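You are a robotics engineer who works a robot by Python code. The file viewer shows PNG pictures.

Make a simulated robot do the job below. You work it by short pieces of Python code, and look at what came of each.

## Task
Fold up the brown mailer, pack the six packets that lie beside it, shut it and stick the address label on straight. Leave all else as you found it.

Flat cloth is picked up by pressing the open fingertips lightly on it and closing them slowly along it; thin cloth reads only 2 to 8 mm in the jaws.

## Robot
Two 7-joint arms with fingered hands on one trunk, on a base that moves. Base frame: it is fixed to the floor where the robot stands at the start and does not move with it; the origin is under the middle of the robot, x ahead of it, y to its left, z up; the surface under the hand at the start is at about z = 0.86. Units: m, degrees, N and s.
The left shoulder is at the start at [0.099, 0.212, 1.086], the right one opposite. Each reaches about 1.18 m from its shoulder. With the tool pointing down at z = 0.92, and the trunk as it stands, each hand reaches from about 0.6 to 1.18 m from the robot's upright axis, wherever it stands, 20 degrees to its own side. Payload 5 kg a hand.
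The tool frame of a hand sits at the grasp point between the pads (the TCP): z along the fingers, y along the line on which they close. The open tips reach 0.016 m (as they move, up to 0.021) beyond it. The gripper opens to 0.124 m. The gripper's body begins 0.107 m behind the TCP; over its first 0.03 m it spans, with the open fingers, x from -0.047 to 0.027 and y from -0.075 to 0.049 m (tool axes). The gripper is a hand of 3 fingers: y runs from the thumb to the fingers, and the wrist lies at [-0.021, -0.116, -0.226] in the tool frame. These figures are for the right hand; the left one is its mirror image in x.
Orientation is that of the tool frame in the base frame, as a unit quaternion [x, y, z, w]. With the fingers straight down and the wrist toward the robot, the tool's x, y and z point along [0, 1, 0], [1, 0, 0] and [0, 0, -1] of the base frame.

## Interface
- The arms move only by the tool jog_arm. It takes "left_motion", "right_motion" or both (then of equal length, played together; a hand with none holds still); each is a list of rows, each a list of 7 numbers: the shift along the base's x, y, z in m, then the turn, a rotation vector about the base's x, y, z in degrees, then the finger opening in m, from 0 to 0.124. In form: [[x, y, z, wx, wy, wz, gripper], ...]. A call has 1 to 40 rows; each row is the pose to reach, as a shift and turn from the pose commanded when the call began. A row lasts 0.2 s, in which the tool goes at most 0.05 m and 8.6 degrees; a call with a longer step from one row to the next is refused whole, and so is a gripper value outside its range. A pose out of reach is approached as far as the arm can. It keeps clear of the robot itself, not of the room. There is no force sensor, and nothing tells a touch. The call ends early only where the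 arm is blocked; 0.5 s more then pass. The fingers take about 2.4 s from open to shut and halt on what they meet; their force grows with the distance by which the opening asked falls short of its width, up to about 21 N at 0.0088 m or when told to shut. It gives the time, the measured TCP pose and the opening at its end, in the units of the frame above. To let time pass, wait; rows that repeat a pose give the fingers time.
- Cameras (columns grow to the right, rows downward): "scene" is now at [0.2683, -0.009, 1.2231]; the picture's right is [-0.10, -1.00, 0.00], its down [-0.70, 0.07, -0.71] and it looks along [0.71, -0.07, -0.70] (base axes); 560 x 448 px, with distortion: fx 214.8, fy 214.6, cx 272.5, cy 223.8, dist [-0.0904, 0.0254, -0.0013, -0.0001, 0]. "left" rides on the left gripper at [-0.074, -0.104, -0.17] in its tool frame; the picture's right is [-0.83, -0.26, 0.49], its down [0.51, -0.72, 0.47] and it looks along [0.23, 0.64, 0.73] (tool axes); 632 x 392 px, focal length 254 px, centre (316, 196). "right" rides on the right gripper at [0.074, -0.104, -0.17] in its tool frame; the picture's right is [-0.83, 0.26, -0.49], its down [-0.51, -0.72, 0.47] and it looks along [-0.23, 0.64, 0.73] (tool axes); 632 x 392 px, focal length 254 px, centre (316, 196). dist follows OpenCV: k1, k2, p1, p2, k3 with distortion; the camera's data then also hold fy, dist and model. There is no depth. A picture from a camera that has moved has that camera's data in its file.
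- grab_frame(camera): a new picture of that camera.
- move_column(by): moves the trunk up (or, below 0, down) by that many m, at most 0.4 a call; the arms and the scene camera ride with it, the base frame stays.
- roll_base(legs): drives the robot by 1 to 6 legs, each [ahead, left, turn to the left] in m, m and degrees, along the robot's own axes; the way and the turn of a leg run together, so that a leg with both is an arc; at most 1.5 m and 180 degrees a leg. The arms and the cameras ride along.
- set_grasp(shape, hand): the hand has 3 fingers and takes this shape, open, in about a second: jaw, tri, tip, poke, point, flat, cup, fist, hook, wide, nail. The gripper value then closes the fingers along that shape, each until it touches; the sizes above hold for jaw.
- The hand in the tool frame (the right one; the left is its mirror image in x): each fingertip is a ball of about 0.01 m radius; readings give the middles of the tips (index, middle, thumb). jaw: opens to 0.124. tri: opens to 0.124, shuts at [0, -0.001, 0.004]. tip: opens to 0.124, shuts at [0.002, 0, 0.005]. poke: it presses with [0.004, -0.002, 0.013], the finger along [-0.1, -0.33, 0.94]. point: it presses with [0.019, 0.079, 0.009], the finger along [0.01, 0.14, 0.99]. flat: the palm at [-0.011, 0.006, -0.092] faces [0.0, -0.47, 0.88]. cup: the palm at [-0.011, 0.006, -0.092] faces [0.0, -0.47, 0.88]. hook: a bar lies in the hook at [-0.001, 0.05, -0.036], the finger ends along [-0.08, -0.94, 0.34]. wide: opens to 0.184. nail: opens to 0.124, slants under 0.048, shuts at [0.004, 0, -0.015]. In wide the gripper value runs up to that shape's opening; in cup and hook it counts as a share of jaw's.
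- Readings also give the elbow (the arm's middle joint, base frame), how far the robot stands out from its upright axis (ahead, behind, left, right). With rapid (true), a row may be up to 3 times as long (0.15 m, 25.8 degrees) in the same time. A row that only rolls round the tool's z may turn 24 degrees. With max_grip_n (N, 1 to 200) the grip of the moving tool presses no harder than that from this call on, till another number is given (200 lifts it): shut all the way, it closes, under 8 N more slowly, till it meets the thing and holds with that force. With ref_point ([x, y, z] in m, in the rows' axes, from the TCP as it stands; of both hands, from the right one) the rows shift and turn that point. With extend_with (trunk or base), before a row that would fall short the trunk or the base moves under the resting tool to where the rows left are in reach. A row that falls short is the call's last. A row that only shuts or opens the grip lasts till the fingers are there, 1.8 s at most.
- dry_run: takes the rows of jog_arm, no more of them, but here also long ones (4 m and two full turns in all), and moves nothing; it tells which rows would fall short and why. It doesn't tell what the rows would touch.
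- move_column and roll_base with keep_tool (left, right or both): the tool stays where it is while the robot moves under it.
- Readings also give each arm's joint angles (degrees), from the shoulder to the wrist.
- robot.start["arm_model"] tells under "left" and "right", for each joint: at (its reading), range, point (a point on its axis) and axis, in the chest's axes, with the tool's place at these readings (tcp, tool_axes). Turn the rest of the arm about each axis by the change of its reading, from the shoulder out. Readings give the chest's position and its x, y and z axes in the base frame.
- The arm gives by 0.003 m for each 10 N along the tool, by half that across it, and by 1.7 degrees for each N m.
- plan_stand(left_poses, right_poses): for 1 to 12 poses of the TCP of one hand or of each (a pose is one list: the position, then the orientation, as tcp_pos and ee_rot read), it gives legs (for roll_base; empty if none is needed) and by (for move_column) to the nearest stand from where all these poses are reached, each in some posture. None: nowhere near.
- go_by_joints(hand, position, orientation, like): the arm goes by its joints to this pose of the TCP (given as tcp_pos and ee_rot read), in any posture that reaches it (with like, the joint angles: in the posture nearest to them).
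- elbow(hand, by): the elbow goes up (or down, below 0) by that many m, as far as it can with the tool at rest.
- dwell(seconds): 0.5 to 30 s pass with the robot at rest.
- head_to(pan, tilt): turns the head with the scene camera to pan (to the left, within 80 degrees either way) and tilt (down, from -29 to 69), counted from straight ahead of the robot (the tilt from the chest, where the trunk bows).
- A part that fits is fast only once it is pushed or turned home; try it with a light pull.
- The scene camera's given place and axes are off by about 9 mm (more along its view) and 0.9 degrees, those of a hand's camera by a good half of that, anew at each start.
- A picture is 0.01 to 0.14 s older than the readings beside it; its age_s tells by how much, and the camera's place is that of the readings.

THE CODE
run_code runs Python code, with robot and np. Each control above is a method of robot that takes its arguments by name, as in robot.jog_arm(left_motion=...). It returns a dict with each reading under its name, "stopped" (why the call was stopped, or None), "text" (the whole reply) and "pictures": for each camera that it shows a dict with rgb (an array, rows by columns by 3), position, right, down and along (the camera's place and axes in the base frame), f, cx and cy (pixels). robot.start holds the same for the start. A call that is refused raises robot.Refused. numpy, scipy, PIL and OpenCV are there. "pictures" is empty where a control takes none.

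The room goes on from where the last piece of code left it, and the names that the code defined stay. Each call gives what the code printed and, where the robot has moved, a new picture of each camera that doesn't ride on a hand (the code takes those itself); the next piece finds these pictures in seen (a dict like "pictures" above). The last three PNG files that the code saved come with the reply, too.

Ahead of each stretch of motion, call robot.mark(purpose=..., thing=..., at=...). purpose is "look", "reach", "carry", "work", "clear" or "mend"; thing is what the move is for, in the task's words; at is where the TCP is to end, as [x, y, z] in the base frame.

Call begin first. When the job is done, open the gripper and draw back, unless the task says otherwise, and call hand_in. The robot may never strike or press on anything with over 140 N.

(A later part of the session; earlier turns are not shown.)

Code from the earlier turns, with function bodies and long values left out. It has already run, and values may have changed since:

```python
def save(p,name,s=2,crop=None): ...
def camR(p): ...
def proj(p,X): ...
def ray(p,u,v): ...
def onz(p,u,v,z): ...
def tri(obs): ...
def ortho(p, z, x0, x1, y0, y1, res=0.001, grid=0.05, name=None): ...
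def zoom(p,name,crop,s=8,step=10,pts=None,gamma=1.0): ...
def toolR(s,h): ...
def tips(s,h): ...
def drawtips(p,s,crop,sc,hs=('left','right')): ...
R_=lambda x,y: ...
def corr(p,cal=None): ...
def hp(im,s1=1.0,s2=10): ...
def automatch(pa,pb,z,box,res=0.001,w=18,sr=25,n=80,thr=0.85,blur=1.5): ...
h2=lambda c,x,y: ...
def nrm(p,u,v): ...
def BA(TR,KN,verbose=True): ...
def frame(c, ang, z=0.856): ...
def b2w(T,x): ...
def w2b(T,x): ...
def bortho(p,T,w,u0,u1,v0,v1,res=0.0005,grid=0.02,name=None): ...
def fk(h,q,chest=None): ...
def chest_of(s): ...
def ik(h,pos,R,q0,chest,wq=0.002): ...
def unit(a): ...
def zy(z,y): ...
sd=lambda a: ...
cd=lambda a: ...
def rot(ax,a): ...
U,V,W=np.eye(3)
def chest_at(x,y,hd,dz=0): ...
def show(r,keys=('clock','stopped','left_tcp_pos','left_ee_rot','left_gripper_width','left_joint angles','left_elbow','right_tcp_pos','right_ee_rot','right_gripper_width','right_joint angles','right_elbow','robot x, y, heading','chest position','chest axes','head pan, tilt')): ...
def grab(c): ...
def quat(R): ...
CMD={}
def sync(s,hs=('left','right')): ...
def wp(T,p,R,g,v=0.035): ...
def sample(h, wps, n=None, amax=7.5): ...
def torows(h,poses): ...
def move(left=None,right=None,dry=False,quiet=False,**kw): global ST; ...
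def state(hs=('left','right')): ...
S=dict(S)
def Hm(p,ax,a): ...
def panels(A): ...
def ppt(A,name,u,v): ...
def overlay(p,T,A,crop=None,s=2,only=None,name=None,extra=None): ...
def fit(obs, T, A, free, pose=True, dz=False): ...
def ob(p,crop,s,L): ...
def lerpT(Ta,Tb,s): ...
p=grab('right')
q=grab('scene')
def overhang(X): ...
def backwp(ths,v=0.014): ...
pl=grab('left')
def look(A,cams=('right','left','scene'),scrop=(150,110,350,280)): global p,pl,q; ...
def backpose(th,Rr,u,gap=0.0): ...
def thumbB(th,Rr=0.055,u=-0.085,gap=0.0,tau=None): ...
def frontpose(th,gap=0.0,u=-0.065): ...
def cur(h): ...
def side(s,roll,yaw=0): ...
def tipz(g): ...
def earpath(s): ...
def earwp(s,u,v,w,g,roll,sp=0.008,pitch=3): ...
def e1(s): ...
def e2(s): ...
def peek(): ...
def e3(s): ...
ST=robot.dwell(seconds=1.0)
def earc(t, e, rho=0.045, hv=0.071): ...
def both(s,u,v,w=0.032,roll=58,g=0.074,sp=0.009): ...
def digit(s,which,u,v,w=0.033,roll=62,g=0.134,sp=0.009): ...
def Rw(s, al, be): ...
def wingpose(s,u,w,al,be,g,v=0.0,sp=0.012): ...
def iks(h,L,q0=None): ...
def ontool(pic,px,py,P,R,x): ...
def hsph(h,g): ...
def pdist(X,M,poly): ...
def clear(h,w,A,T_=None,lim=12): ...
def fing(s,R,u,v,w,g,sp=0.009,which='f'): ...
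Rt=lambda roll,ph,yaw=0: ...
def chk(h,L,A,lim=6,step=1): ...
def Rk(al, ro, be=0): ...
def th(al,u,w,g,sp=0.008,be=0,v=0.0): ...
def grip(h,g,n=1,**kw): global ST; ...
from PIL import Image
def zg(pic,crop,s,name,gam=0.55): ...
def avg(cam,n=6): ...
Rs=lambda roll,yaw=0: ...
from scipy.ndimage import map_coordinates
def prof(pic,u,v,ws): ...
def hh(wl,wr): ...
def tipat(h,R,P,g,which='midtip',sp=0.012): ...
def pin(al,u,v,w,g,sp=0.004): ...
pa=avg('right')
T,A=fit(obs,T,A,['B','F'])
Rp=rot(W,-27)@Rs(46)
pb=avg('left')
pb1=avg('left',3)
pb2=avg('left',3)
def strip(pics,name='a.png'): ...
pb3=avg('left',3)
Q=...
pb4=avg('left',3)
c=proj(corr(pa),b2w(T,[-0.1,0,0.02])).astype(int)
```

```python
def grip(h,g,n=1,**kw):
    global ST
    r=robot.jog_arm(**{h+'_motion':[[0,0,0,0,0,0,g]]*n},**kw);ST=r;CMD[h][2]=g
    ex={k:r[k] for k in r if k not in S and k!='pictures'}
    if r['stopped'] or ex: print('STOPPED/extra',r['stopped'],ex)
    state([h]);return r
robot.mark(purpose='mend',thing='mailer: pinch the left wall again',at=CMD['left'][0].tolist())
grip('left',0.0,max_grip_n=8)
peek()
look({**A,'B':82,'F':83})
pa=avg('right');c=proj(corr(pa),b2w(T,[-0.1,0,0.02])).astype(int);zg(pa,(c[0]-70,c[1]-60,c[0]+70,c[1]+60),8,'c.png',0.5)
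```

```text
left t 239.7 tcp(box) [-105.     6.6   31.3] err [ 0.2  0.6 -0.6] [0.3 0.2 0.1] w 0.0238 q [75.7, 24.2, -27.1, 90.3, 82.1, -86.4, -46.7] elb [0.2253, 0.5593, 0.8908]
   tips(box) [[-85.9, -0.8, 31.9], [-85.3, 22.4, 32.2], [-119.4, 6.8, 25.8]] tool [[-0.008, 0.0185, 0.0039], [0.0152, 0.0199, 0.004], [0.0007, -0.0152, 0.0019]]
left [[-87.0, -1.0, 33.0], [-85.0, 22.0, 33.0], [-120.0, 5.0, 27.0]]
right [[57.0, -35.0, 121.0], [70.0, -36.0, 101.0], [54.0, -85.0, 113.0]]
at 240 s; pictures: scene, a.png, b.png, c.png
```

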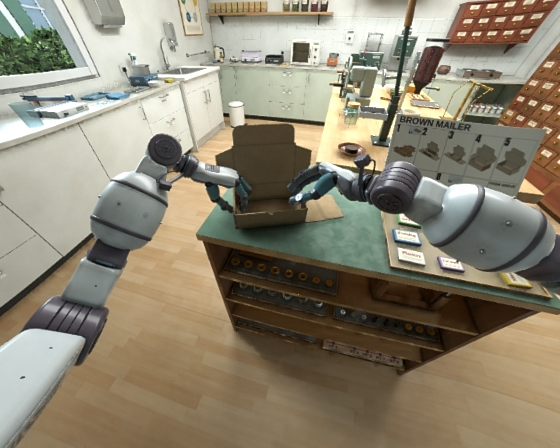

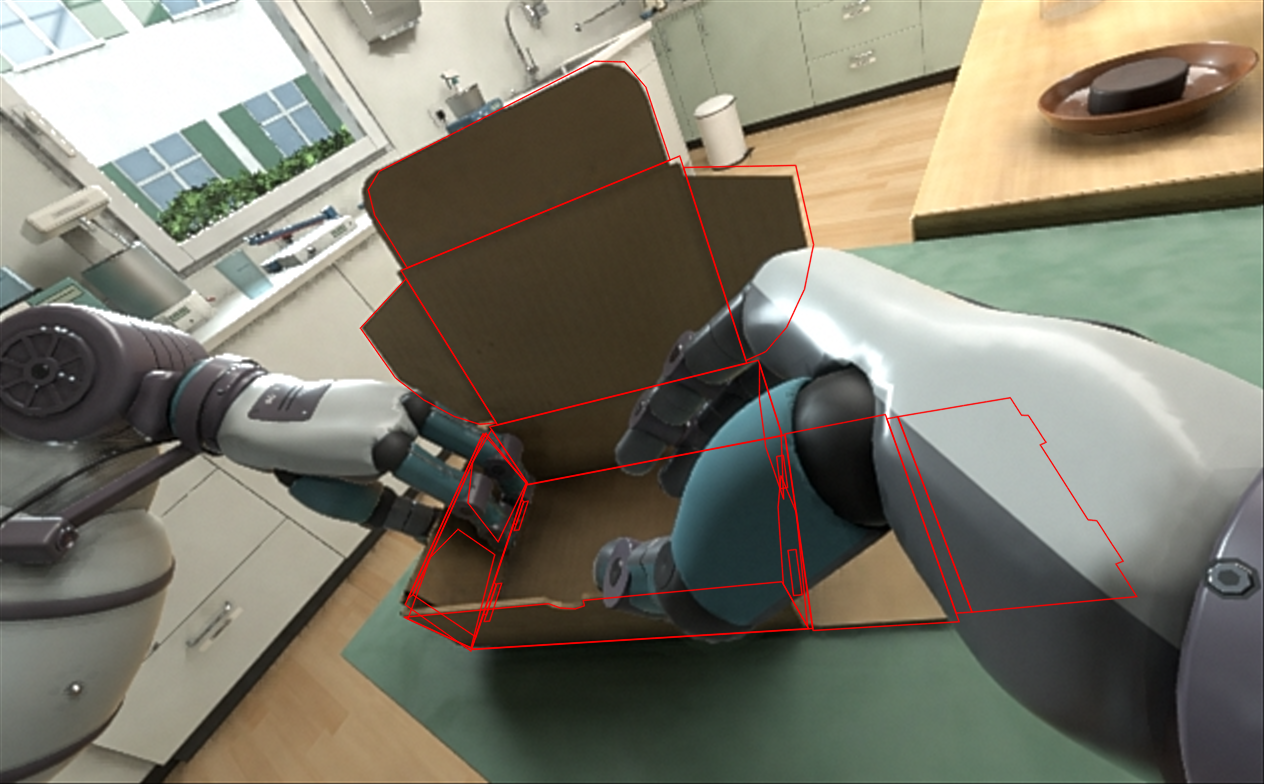

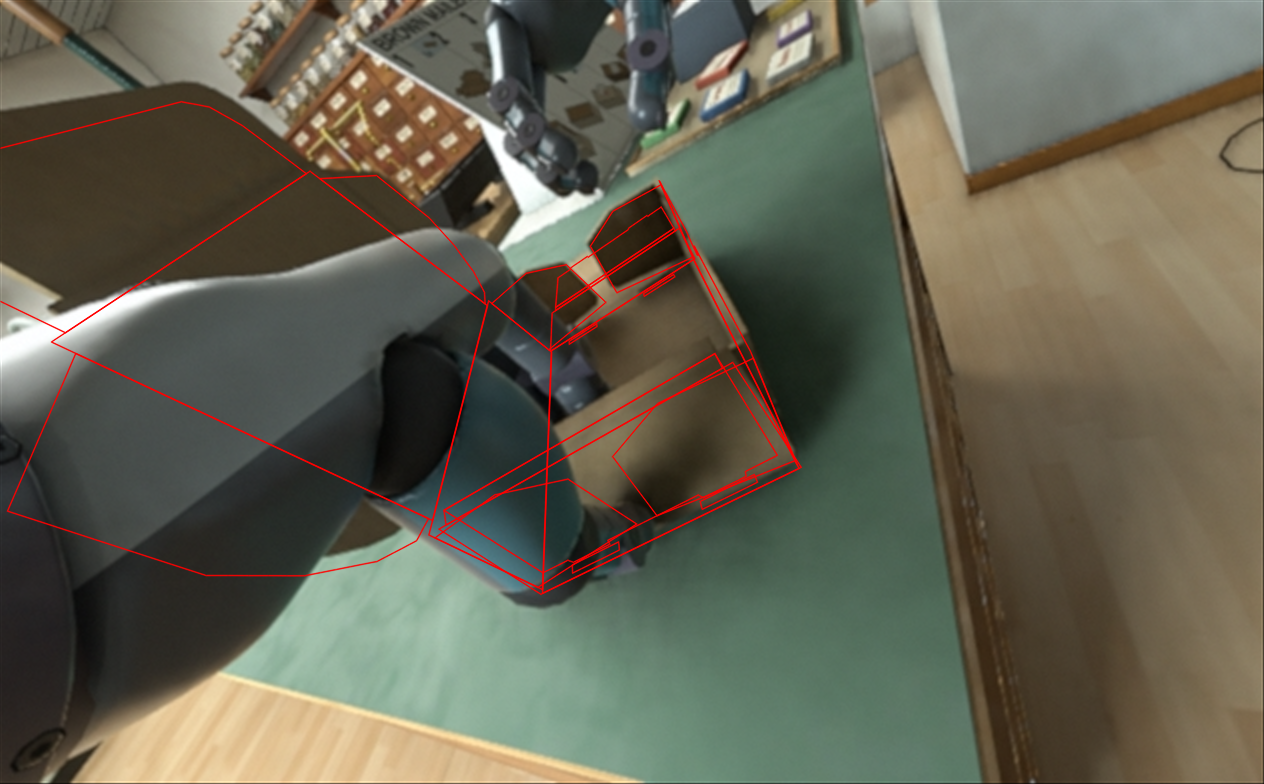

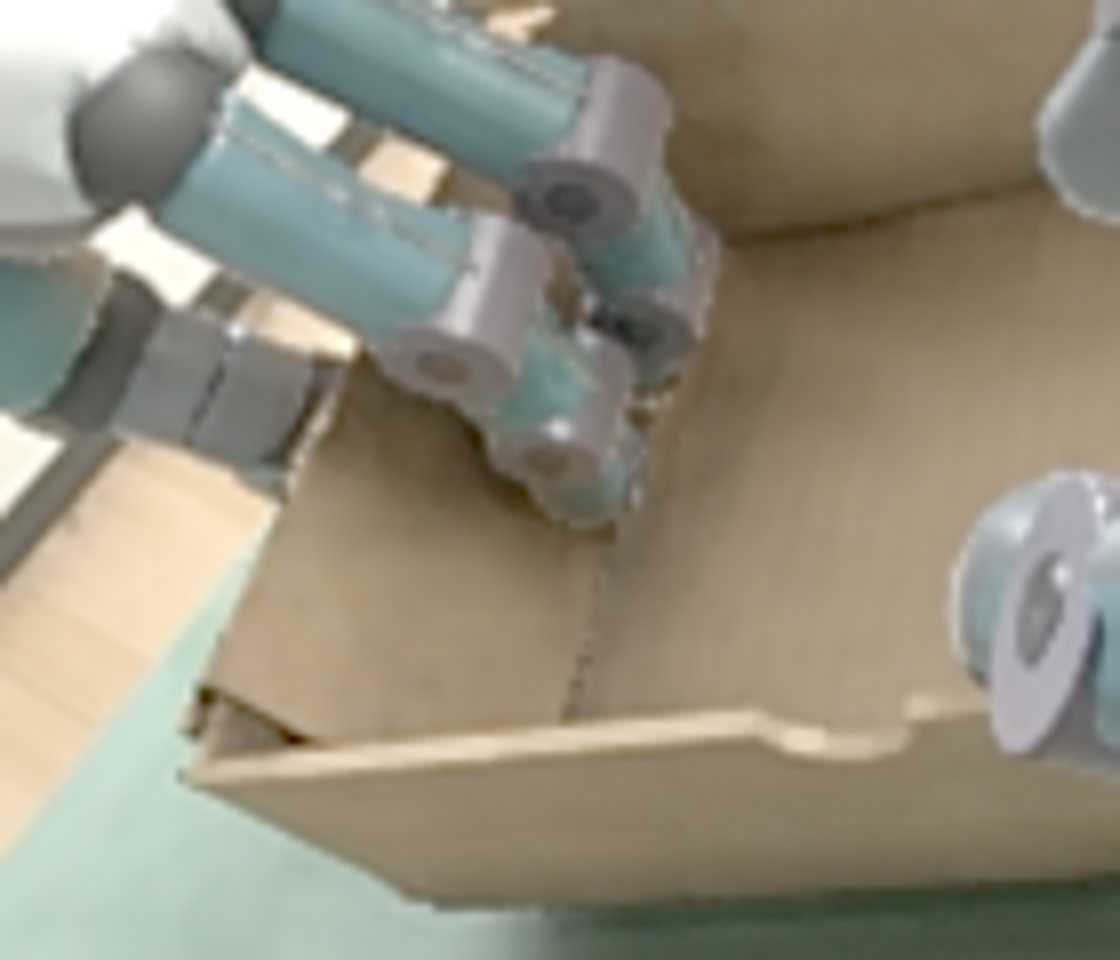

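```python
A={**A,'B':81,'F':83,'lid':0}
Q=[wp(T,[0.130,-0.068,0.095],rot(W,-5)@Rs(58),0.085,0.025),wp(T,[0.145,-0.052,0.045],Rs(63),0.135,0.02),wp(T,[0.140,0.001,0.032],Rs(67),0.176,0.015),wp(T,[0.092,0.002,0.031],Rs(67),0.176,0.012)]
chk('right',Q,A,lim=8)
robot.mark(purpose='mend',thing='mailer: square the front and back walls',at=Q[-1][0].tolist())
move(right=Q)
look(A,cams=('right',))
```

```text
17 [92.  2. 31.] {'F': ('th2', 7), 'eFR': ('th2', 7)}
right t 243.8 tcp(box) [93.   0.5 31. ] err [ 1.  -1.5  0. ] [-0.2 -0.   0.3] w 0.164 q [72.2, 55.9, -51.5, 99.9, 111.0, -24.7, 24.7] elb [0.4057, -0.4157, 0.976]
   tips(box) [[100.9, 94.0, 47.0], [102.9, 89.4, 22.1], [98.7, -88.0, 32.1]] tool [[0.0088, 0.0939, -0.0129], [-0.0147, 0.0885, -0.005], [0.0014, -0.0885, -0.0063]]
at 244 s; pictures: scene, a.png
```

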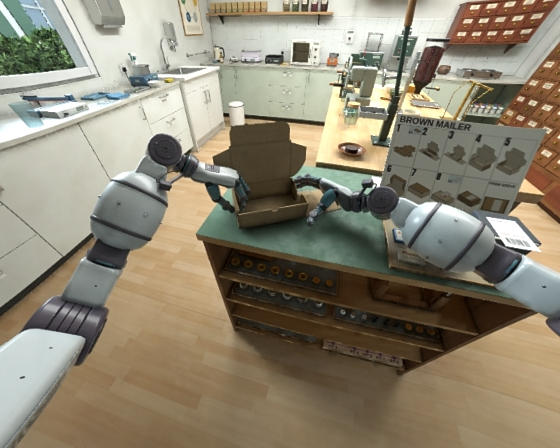

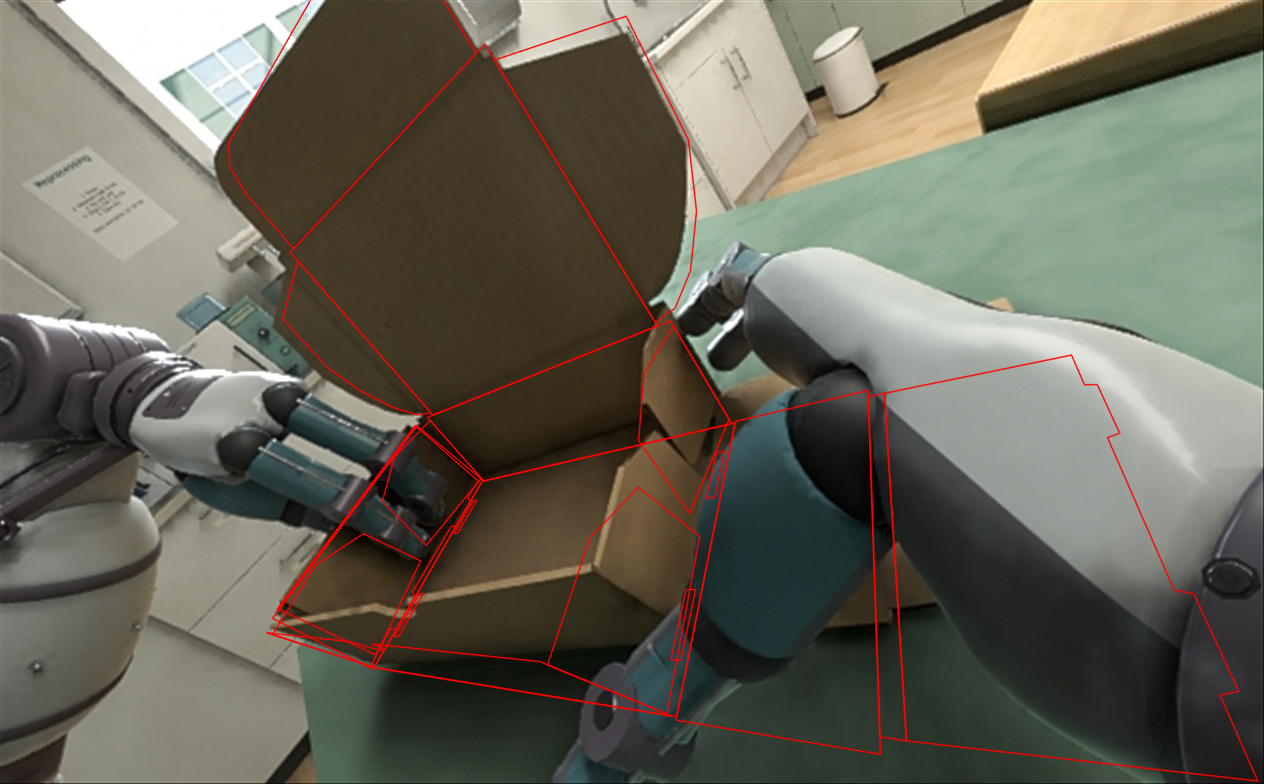

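```python
robot.mark(purpose='mend',thing='mailer: square the front and back walls',at=b2w(T,[0.112,0.012,0.031]).tolist())
move(right=[wp(T,[0.110,0.004,0.031],Rs(67),0.18,0.006),wp(T,[0.112,0.016,0.031],rot(W,2)@Rs(67),0.18,0.008)],max_grip_n=200)
look(A)
```

```text
right t 245.7 tcp(box) [113.1  14.4  32.3] err [ 1.1 -1.6  1.3] [0.  0.3 0.3] w 0.179 q [70.9, 53.9, -47.1, 95.3, 116.3, -30.6, 17.5] elb [0.4105, -0.4051, 0.9615]
   tips(box) [[121.7, 112.7, 49.4], [130.0, 116.1, 27.2], [134.6, -84.0, 35.9]] tool [[0.0077, 0.0984, -0.0168], [-0.0161, 0.1007, -0.0159], [-0.0003, -0.099, -0.019]]
at 246 s; pictures: scene, a.png, b.png, c.png
```

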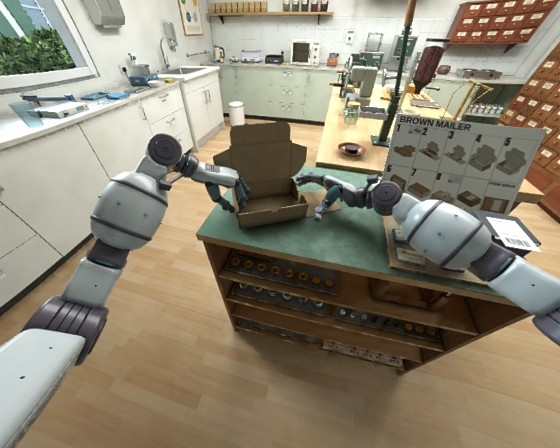

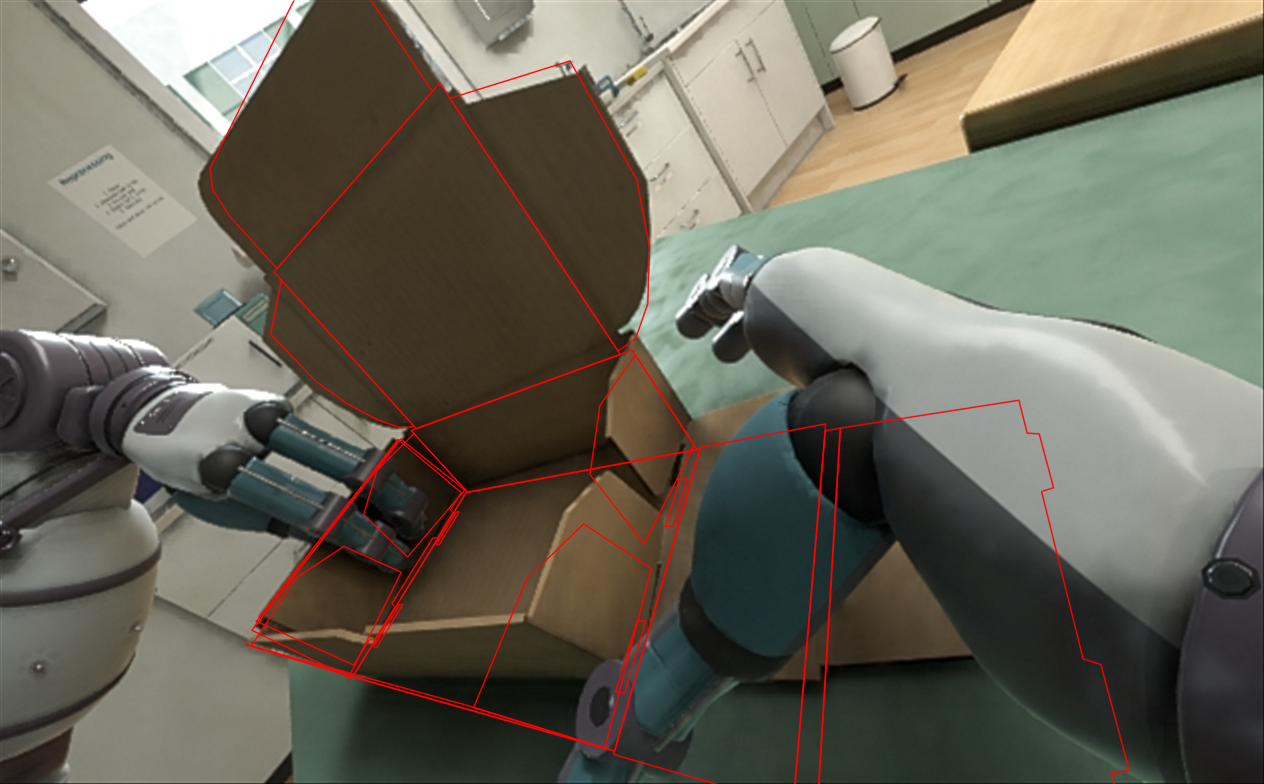

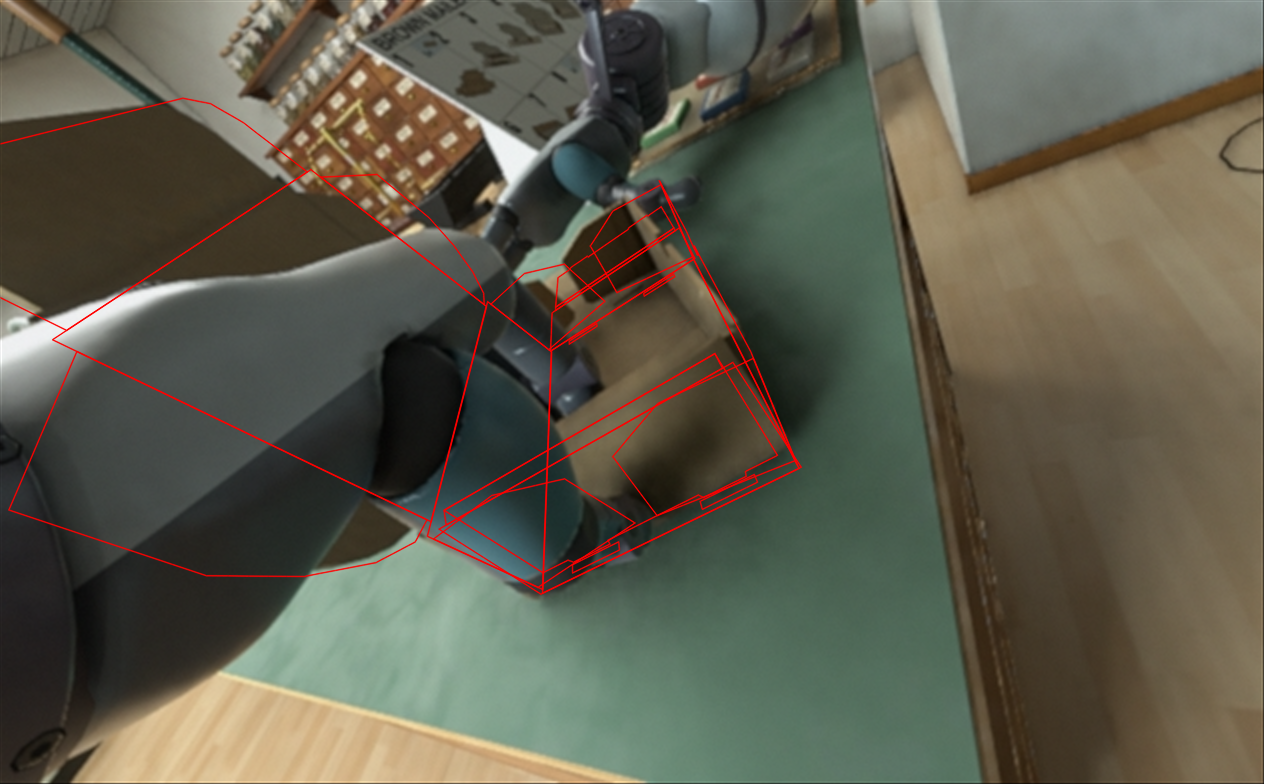

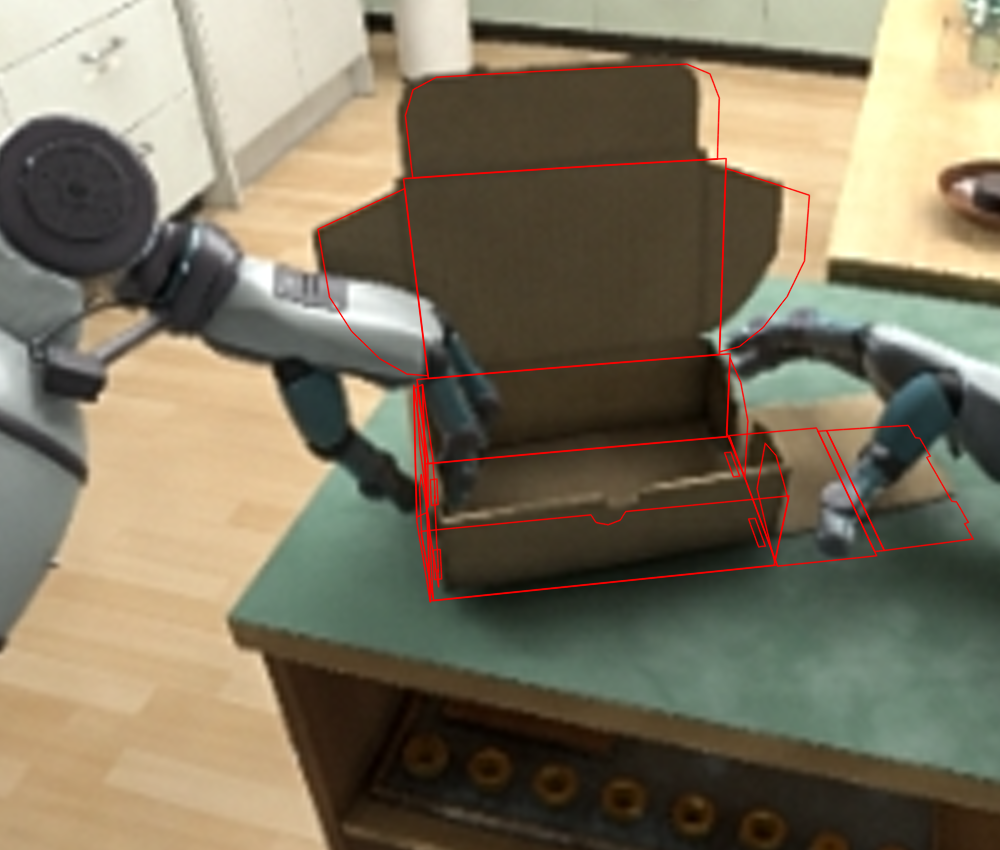

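```python
obs=ob(p,(0,0),2,[(256,640,'F',-106,-131),(526,620,'F',106,-131),(632,334,'B',106,131),(820,680,'oR',173,-68),(355,674,'base',-108,-67),(603,472,'eFR',169,-112),(608,437,'eBR',169,112)])
obs+=ob(q,(150,110),5,[(447,592,'base',-108,-67),(788,469,'F',106,-131),(436,521,'F',-106,-131),(712,337,'B',106,131),(956,496,'iR',241,-62)])
obs+=ob(pl,(0,0),2,[(789,442,'base',-108,-67),(626,205,'F',106,-131)])
T0=T;T,A=fit(obs,T,A,['B','F','eFR','eBR']);state()
Q=[wp(T,[0.112,0.002,0.031],rot(W,-5)@Rs(67),0.18,0.01),wp(T,[0.090,0.004,0.031],rot(W,-5)@Rs(67),0.18,0.01)]
chk('right',Q,A,lim=8);iks('right',Q)
```

```text
pose [710.1 252.   27.2 859.5] {'B': 83.5, 'F': 83.9, 'eFR': 89.8, 'eBR': 92.6} res [-1.2, 0.1, -2.1, -2.4, -0.5, -3.7, 2.2, 0.5, 2.1, 0.8, -0.2, -0.7, 0.1, 0.3, -0.8, 1.1, 0.3, -0.4, -0.0, 1.0, -0.2, 0.1, 0.4, 0.6, -0.1, 6.8, -0.0, -3.1]
left t 245.7 tcp(box) [-105.2    5.3   31.3] err [ 0.2  0.4 -0.6] [0.4 0.2 0.1] w 0.0117 q [75.8, 24.2, -27.1, 90.4, 82.1, -86.5, -46.6] elb [0.2253, 0.5593, 0.8908]
   tips(box) [[-90.8, -3.5, 29.3], [-90.3, 20.2, 31.7], [-118.1, 6.1, 25.1]] tool [[-0.0077, 0.0142, 0.0055], [0.016, 0.0134, 0.003], [-0.0002, -0.014, 0.0029]]
right t 245.7 tcp(box) [112.5 -10.4  32.3] err [ 0.9 -1.7  1.3] [0.  0.3 0.3] w 0.179 q [70.9, 53.9, -47.1, 95.3, 116.3, -30.6, 17.5] elb [0.4105, -0.4051, 0.9615]
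   tips(box) [[131.8, 86.3, 49.4], [140.3, 88.8, 27.2], [123.2, -110.6, 35.9]] tool [[0.0077, 0.0984, -0.0168], [-0.0161, 0.1007, -0.0159], [-0.0003, -0.099, -0.019]]
3 [90.  4. 31.] {'F': ('th2', 3), 'eFR': ('th2', 3)}
[ 72.  53. -48.  94. 115. -30.  19.] 0.0 0.0 elb [ 0.42 -0.4   0.96] wrist(box) [279. -97.  79.]
[ 73.  52. -50.  95. 112. -28.  22.] 0.0 0.0 elb [ 0.42 -0.39  0.96] wrist(box) [257. -95.  79.]
at 246 s; pictures: none, as the robot has not moved
```

```python
robot.mark(purpose='mend',thing='mailer: square the front and back walls',at=Q[-1][0].tolist())
move(right=Q,quiet=True)
grip('right',0.136,max_grip_n=10)
def turnT(T,piv,deg):
    M=np.eye(4);M[:3,:3]=rot(W,deg);M[:3,3]=piv-M[:3,:3]@piv;return M@T,M
T1,M=turnT(T,np.array(ST['left_tcp_pos']),-6.3)
w=(M[:3,:3]@CMD['right'][0]+M[:3,3],T1[:3,:3]@rot(W,-1)@Rs(67),0.136,0.007)
move(right=[w]);T=T1;state(['left'])
A={**A,'B':92,'F':90}
look(A)
```

```text
right t 248.9 tcp(box) [90.7  2.9 32.2] err [ 0.7 -1.1  1.2] [-0.1  0.3  0. ] w 0.1457 q [72.9, 52.2, -49.5, 95.2, 112.3, -28.5, 21.8] elb [0.4203, -0.3908, 0.9627]
   tips(box) [[96.1, 82.9, 42.9], [103.2, 80.9, 20.3], [88.1, -81.2, 31.4]] tool [[0.0081, 0.0805, -0.0017], [-0.0155, 0.0784, 0.0003], [-0.0001, -0.084, -0.0051]]
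right t 250.1 tcp(box) [ 91.4 -17.   32.1] err [2.6 0.4 1.1] [ 0.1  0.3 -1.1] w 0.1404 q [73.2, 56.6, -53.6, 100.8, 108.1, -21.1, 29.0] elb [0.4091, -0.422, 0.9802]
   tips(box) [[102.1, 63.4, 42.8], [106.8, 58.0, 19.4], [83.5, -98.7, 31.6]] tool [[0.0077, 0.0815, -0.0019], [-0.0158, 0.076, 0.002], [0.0006, -0.0819, -0.0048]]
left t 250.1 tcp(box) [-107.5    3.6   31.5] err [-2.  -1.3 -0.4] [ 0.2  0.3 -0.1] w 0.0083 q [75.9, 24.3, -27.0, 90.5, 82.2, -86.6, -46.6] elb [0.2237, 0.5617, 0.8882]
   tips(box) [[-94.9, -3.9, 30.3], [-94.4, 19.4, 30.6], [-121.1, 3.8, 25.1]] tool [[-0.0079, 0.0117, 0.0041], [0.0154, 0.0129, 0.0041], [0.0006, -0.0148, 0.003]]
at 250 s; pictures: scene, a.png, b.png, c.png
```

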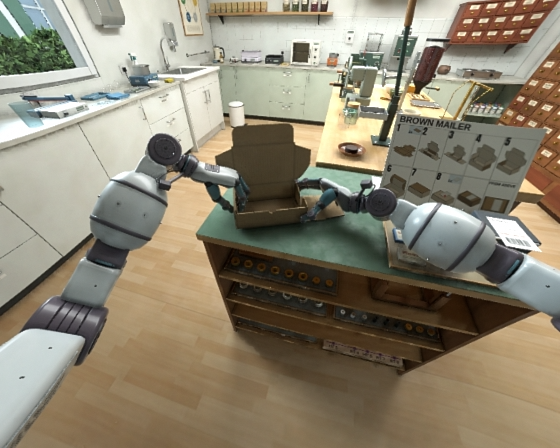

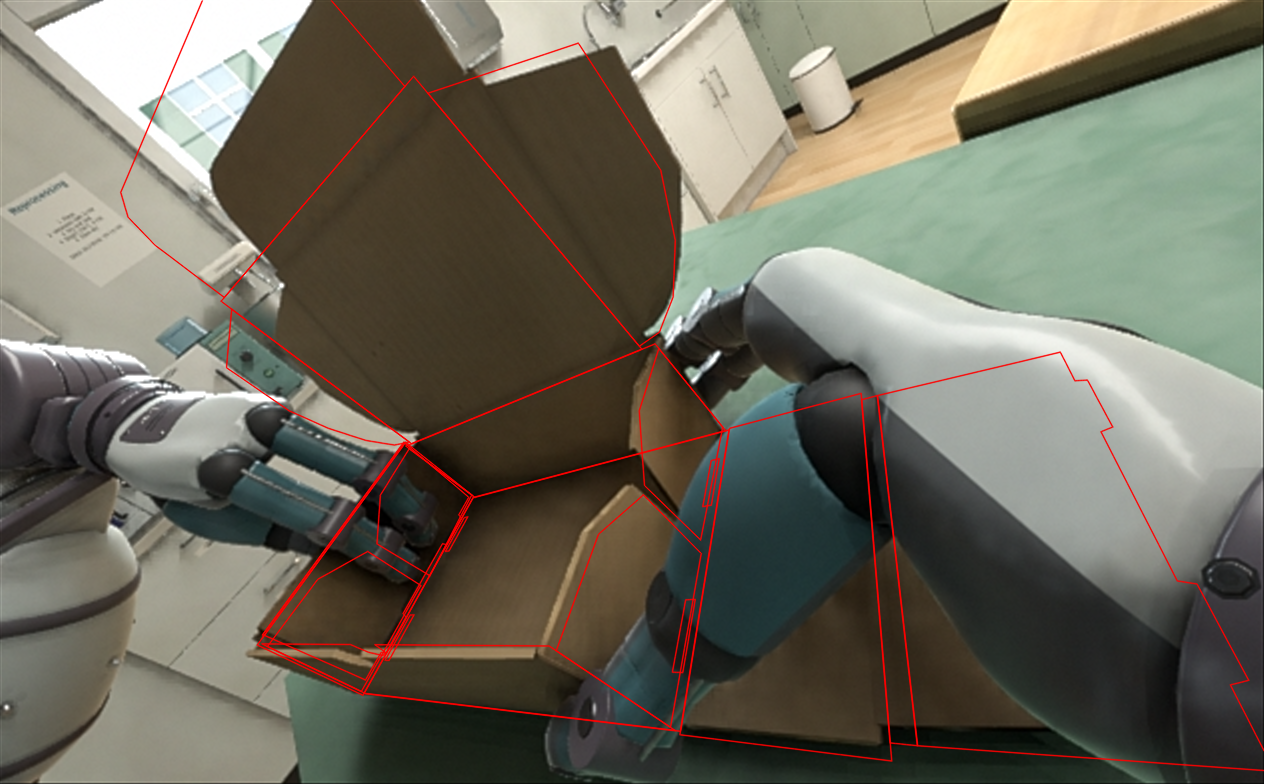

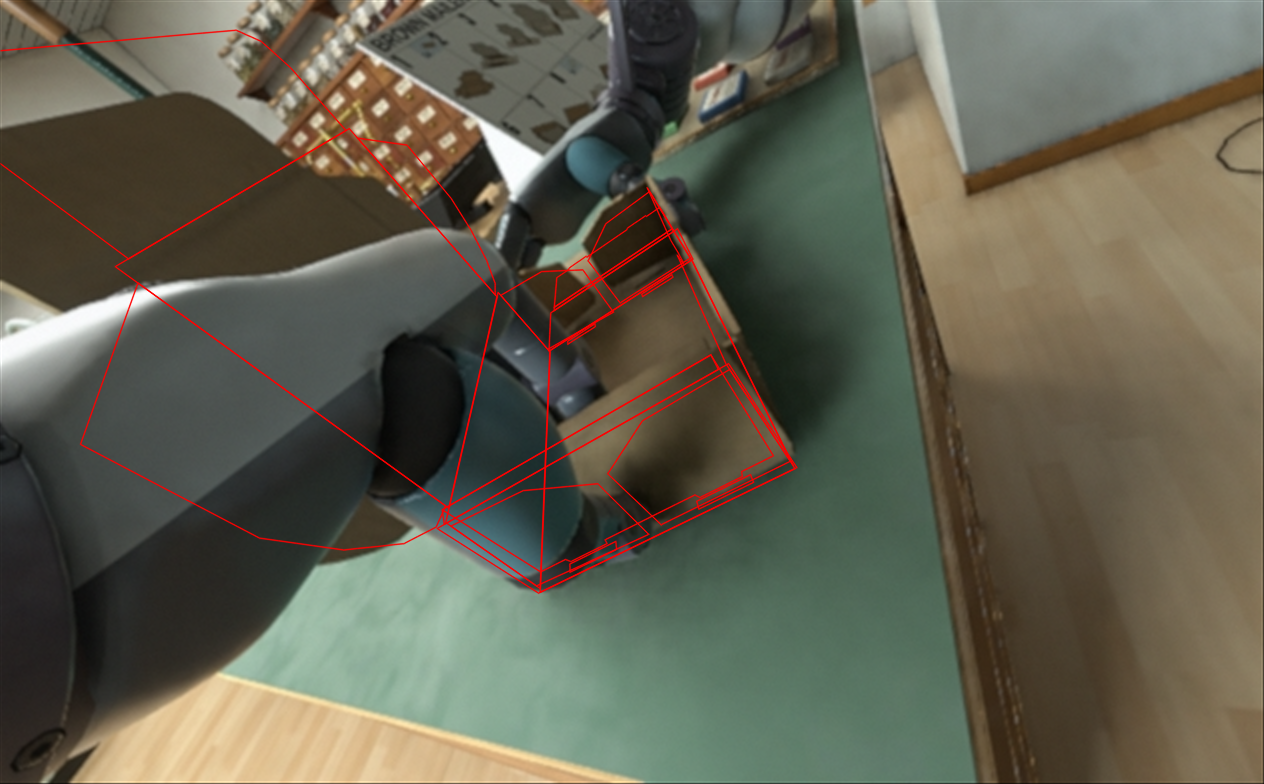

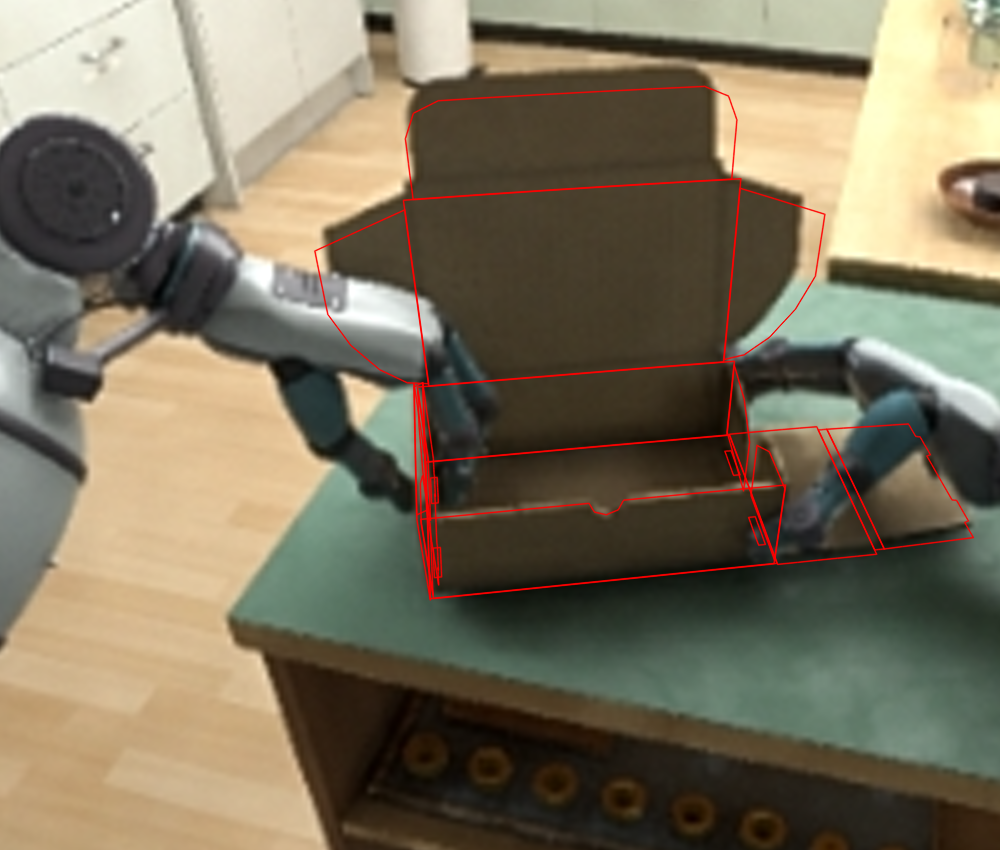

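```python
grip('left',0.018)
robot.dwell(seconds=0.6);peek()
look(A)
```

```text
left t 251.7 tcp(box) [-104.6    5.1   31. ] err [ 0.8  0.2 -0.9] [0.3 0.2 0.1] w 0.021 q [75.9, 24.3, -27.0, 90.4, 82.1, -86.5, -46.6] elb [0.2269, 0.5572, 0.8853]
   tips(box) [[-85.3, -2.0, 31.5], [-85.0, 20.7, 32.0], [-123.6, 4.3, 22.7]] tool [[-0.0077, 0.0187, 0.004], [0.0149, 0.0198, 0.0039], [-0.0002, -0.0204, 0.0035]]
left [[-86.0, -3.0, 32.0], [-86.0, 20.0, 33.0], [-124.0, 4.0, 24.0]]
right [[88.0, 79.0, 41.0], [95.0, 77.0, 19.0], [93.0, -76.0, 31.0]]
at 253 s; pictures: scene, a.png, b.png, c.png
```

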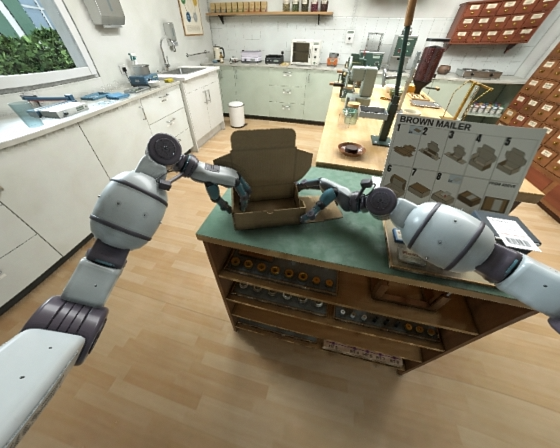

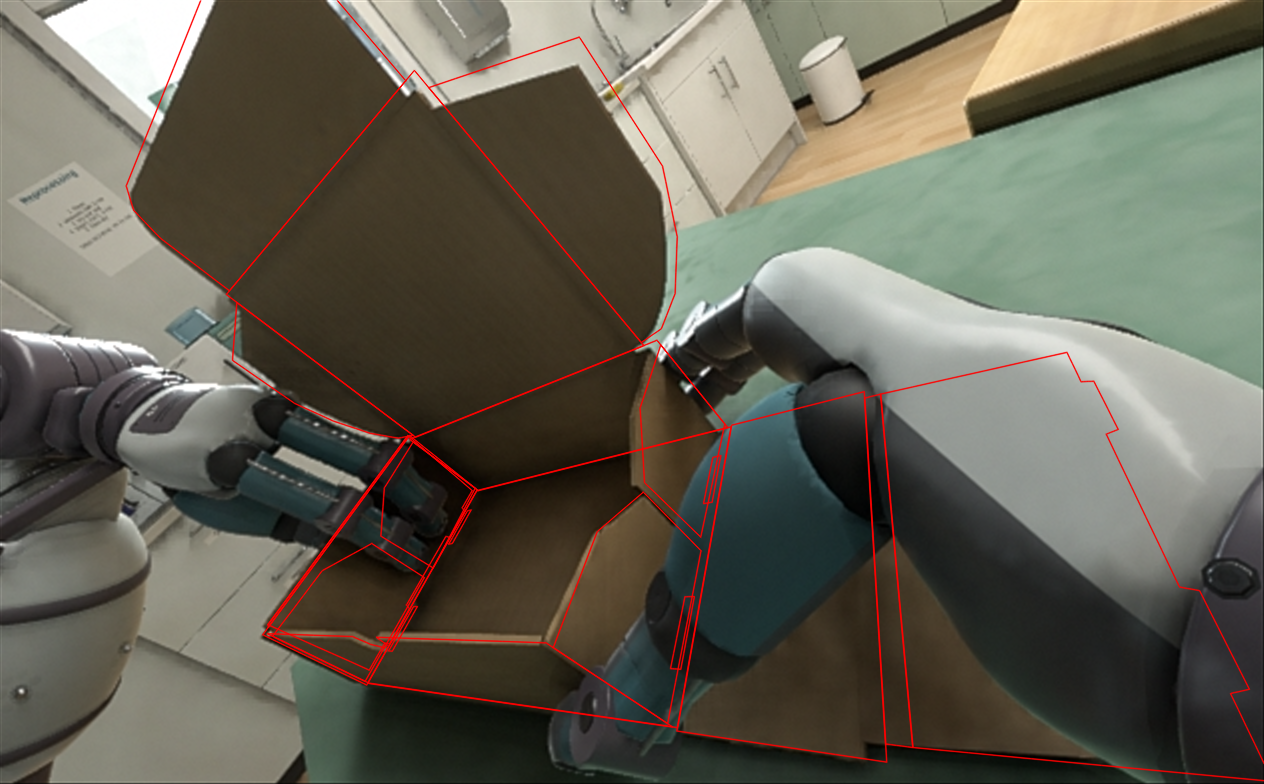

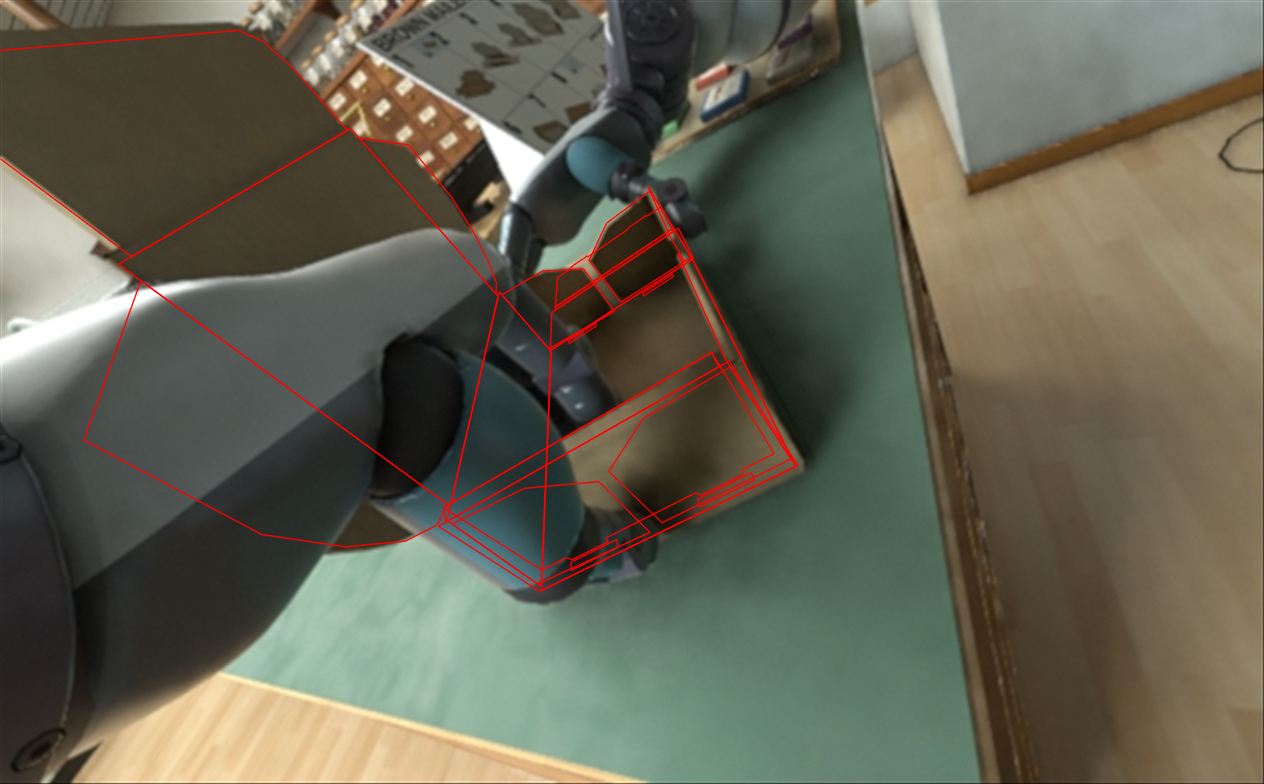

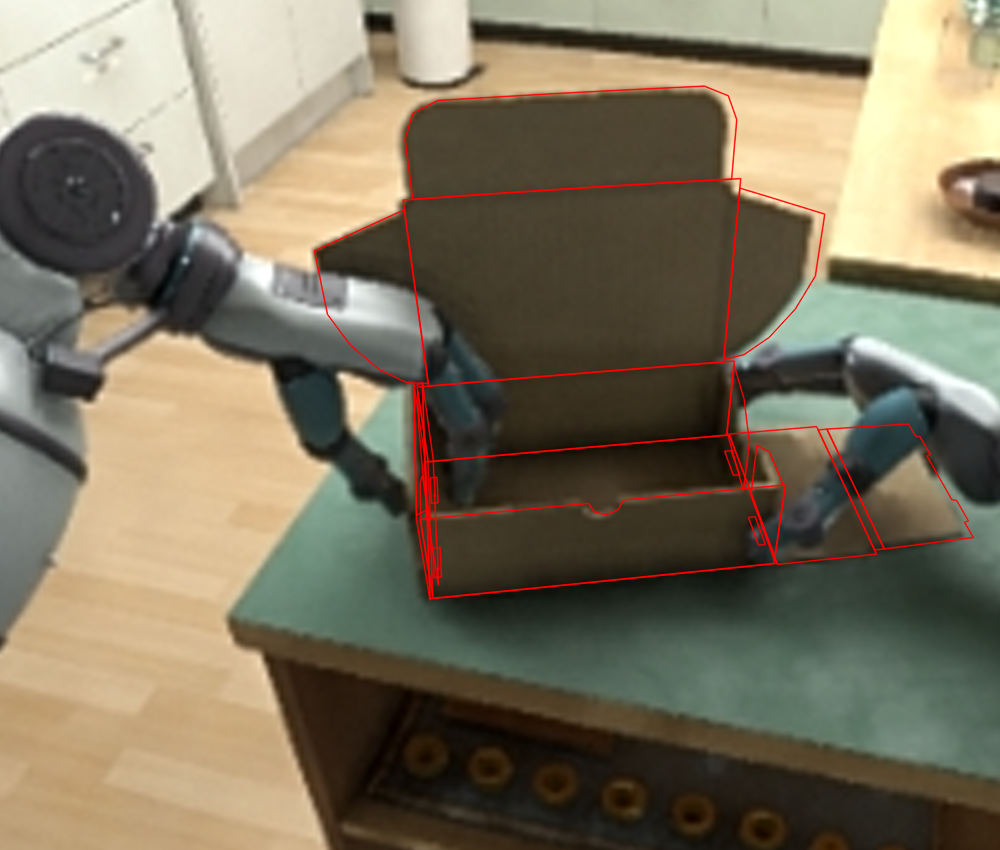

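```python
grip('left',0.0,max_grip_n=8)
robot.dwell(seconds=0.6);peek()
pa_pin=avg('right')
c0,R0=cur('right')
Q=[wp(T,c0+[0.007,0,0.001],R0,0.165,0.003),wp(T,[0.137,0.001,0.033],Rs(66),0.160,0.015),wp(T,[0.142,-0.052,0.045],Rs(62),0.125,0.02),wp(T,[0.127,-0.070,0.10],rot(W,-8)@Rs(55),0.09,0.025),wp(T,[-0.04,-0.075,0.11],rot(W,-24)@Rs(47),0.035,0.03),tipat('right',Rp,[-0.0985,-0.047,0.086],0.03,sp=0.015)]
robot.mark(purpose='reach',thing='mailer: top of the left wall',at=Q[-1][0].tolist())
move(right=Q,max_grip_n=200);state(['left'])
pc0=avg('left',3)
look(A,cams=('left',));strip([pb,pc0])
c=proj(corr(pa_pin),b2w(T,[-0.1,0,0.02])).astype(int);zg(pa_pin,(c[0]-70,c[1]-60,c[0]+70,c[1]+60),8,'c.png',0.5)
```

```text
left t 253.8 tcp(box) [-105.1    5.2   30.5] err [ 0.3  0.3 -1.4] [0.1 0.1 0.1] w 0.0186 q [75.8, 24.3, -27.0, 90.4, 82.1, -86.6, -46.6] elb [0.2275, 0.5599, 0.8839]
   tips(box) [[-88.0, -3.6, 30.4], [-88.4, 20.3, 31.7], [-121.2, 4.4, 23.4]] tool [[-0.0093, 0.0163, 0.0041], [0.0146, 0.017, 0.003], [-0.0003, -0.0173, 0.003]]
left [[-90.0, -5.0, 32.0], [-89.0, 20.0, 33.0], [-121.0, 4.0, 25.0]]
right [[88.0, 79.0, 41.0], [96.0, 78.0, 20.0], [93.0, -78.0, 31.0]]
right t 259.6 tcp(box) [-115.   -65.6  100. ] err [ 1.4  0.1 -0.1] [-0.2  0.3  0.3] w 0.0319 q [83.5, 34.2, -60.4, 127.8, 19.1, -80.7, 114.3] elb [0.4887, -0.2449, 0.9395]
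   tips(box) [[-111.8, -38.9, 103.2], [-97.3, -46.1, 86.3], [-128.2, -87.4, 96.8]] tool [[0.0081, 0.0253, 0.0049], [-0.0153, 0.0249, 0.0049], [-0.0004, -0.0255, 0.0032]]
left t 259.6 tcp(box) [-104.8    5.5   30.2] err [ 0.7  0.6 -1.7] [ 0.1  0.1 -0. ] w 0.0118 q [75.9, 24.2, -27.1, 90.4, 82.1, -86.5, -46.6] elb [0.2243, 0.5606, 0.8833]
   tips(box) [[-89.5, -2.7, 29.8], [-89.9, 20.8, 30.8], [-117.0, 4.9, 24.8]] tool [[-0.0087, 0.0145, 0.004], [0.0148, 0.0151, 0.0031], [-0.0002, -0.0131, 0.0023]]
[(85.0, -2.2), (81.8, -0.8), (76.4, 7.7), (52.4, -0.7), (50.6, -0.7), (43.2, -0.9), (2.4, -1.6)] | [(76.6, 1.2), (74.2, -3.7), (71.8, 0.9), (67.0, 2.1), (1.8, -2.2)] | 
[(87.0, -2.0), (84.4, -0.7), (79.0, 7.3), (75.2, 0.8), (49.0, -0.7), (46.6, -0.8), (44.4, -0.7), (42.6, -0.8), (16.2, 0.7), (4.2, -1.9)] | [(86.4, 2.0), (78.6, -2.2), (4.0, -2.9)] |
at 260 s; pictures: scene, b.png, a.png, c.png
```

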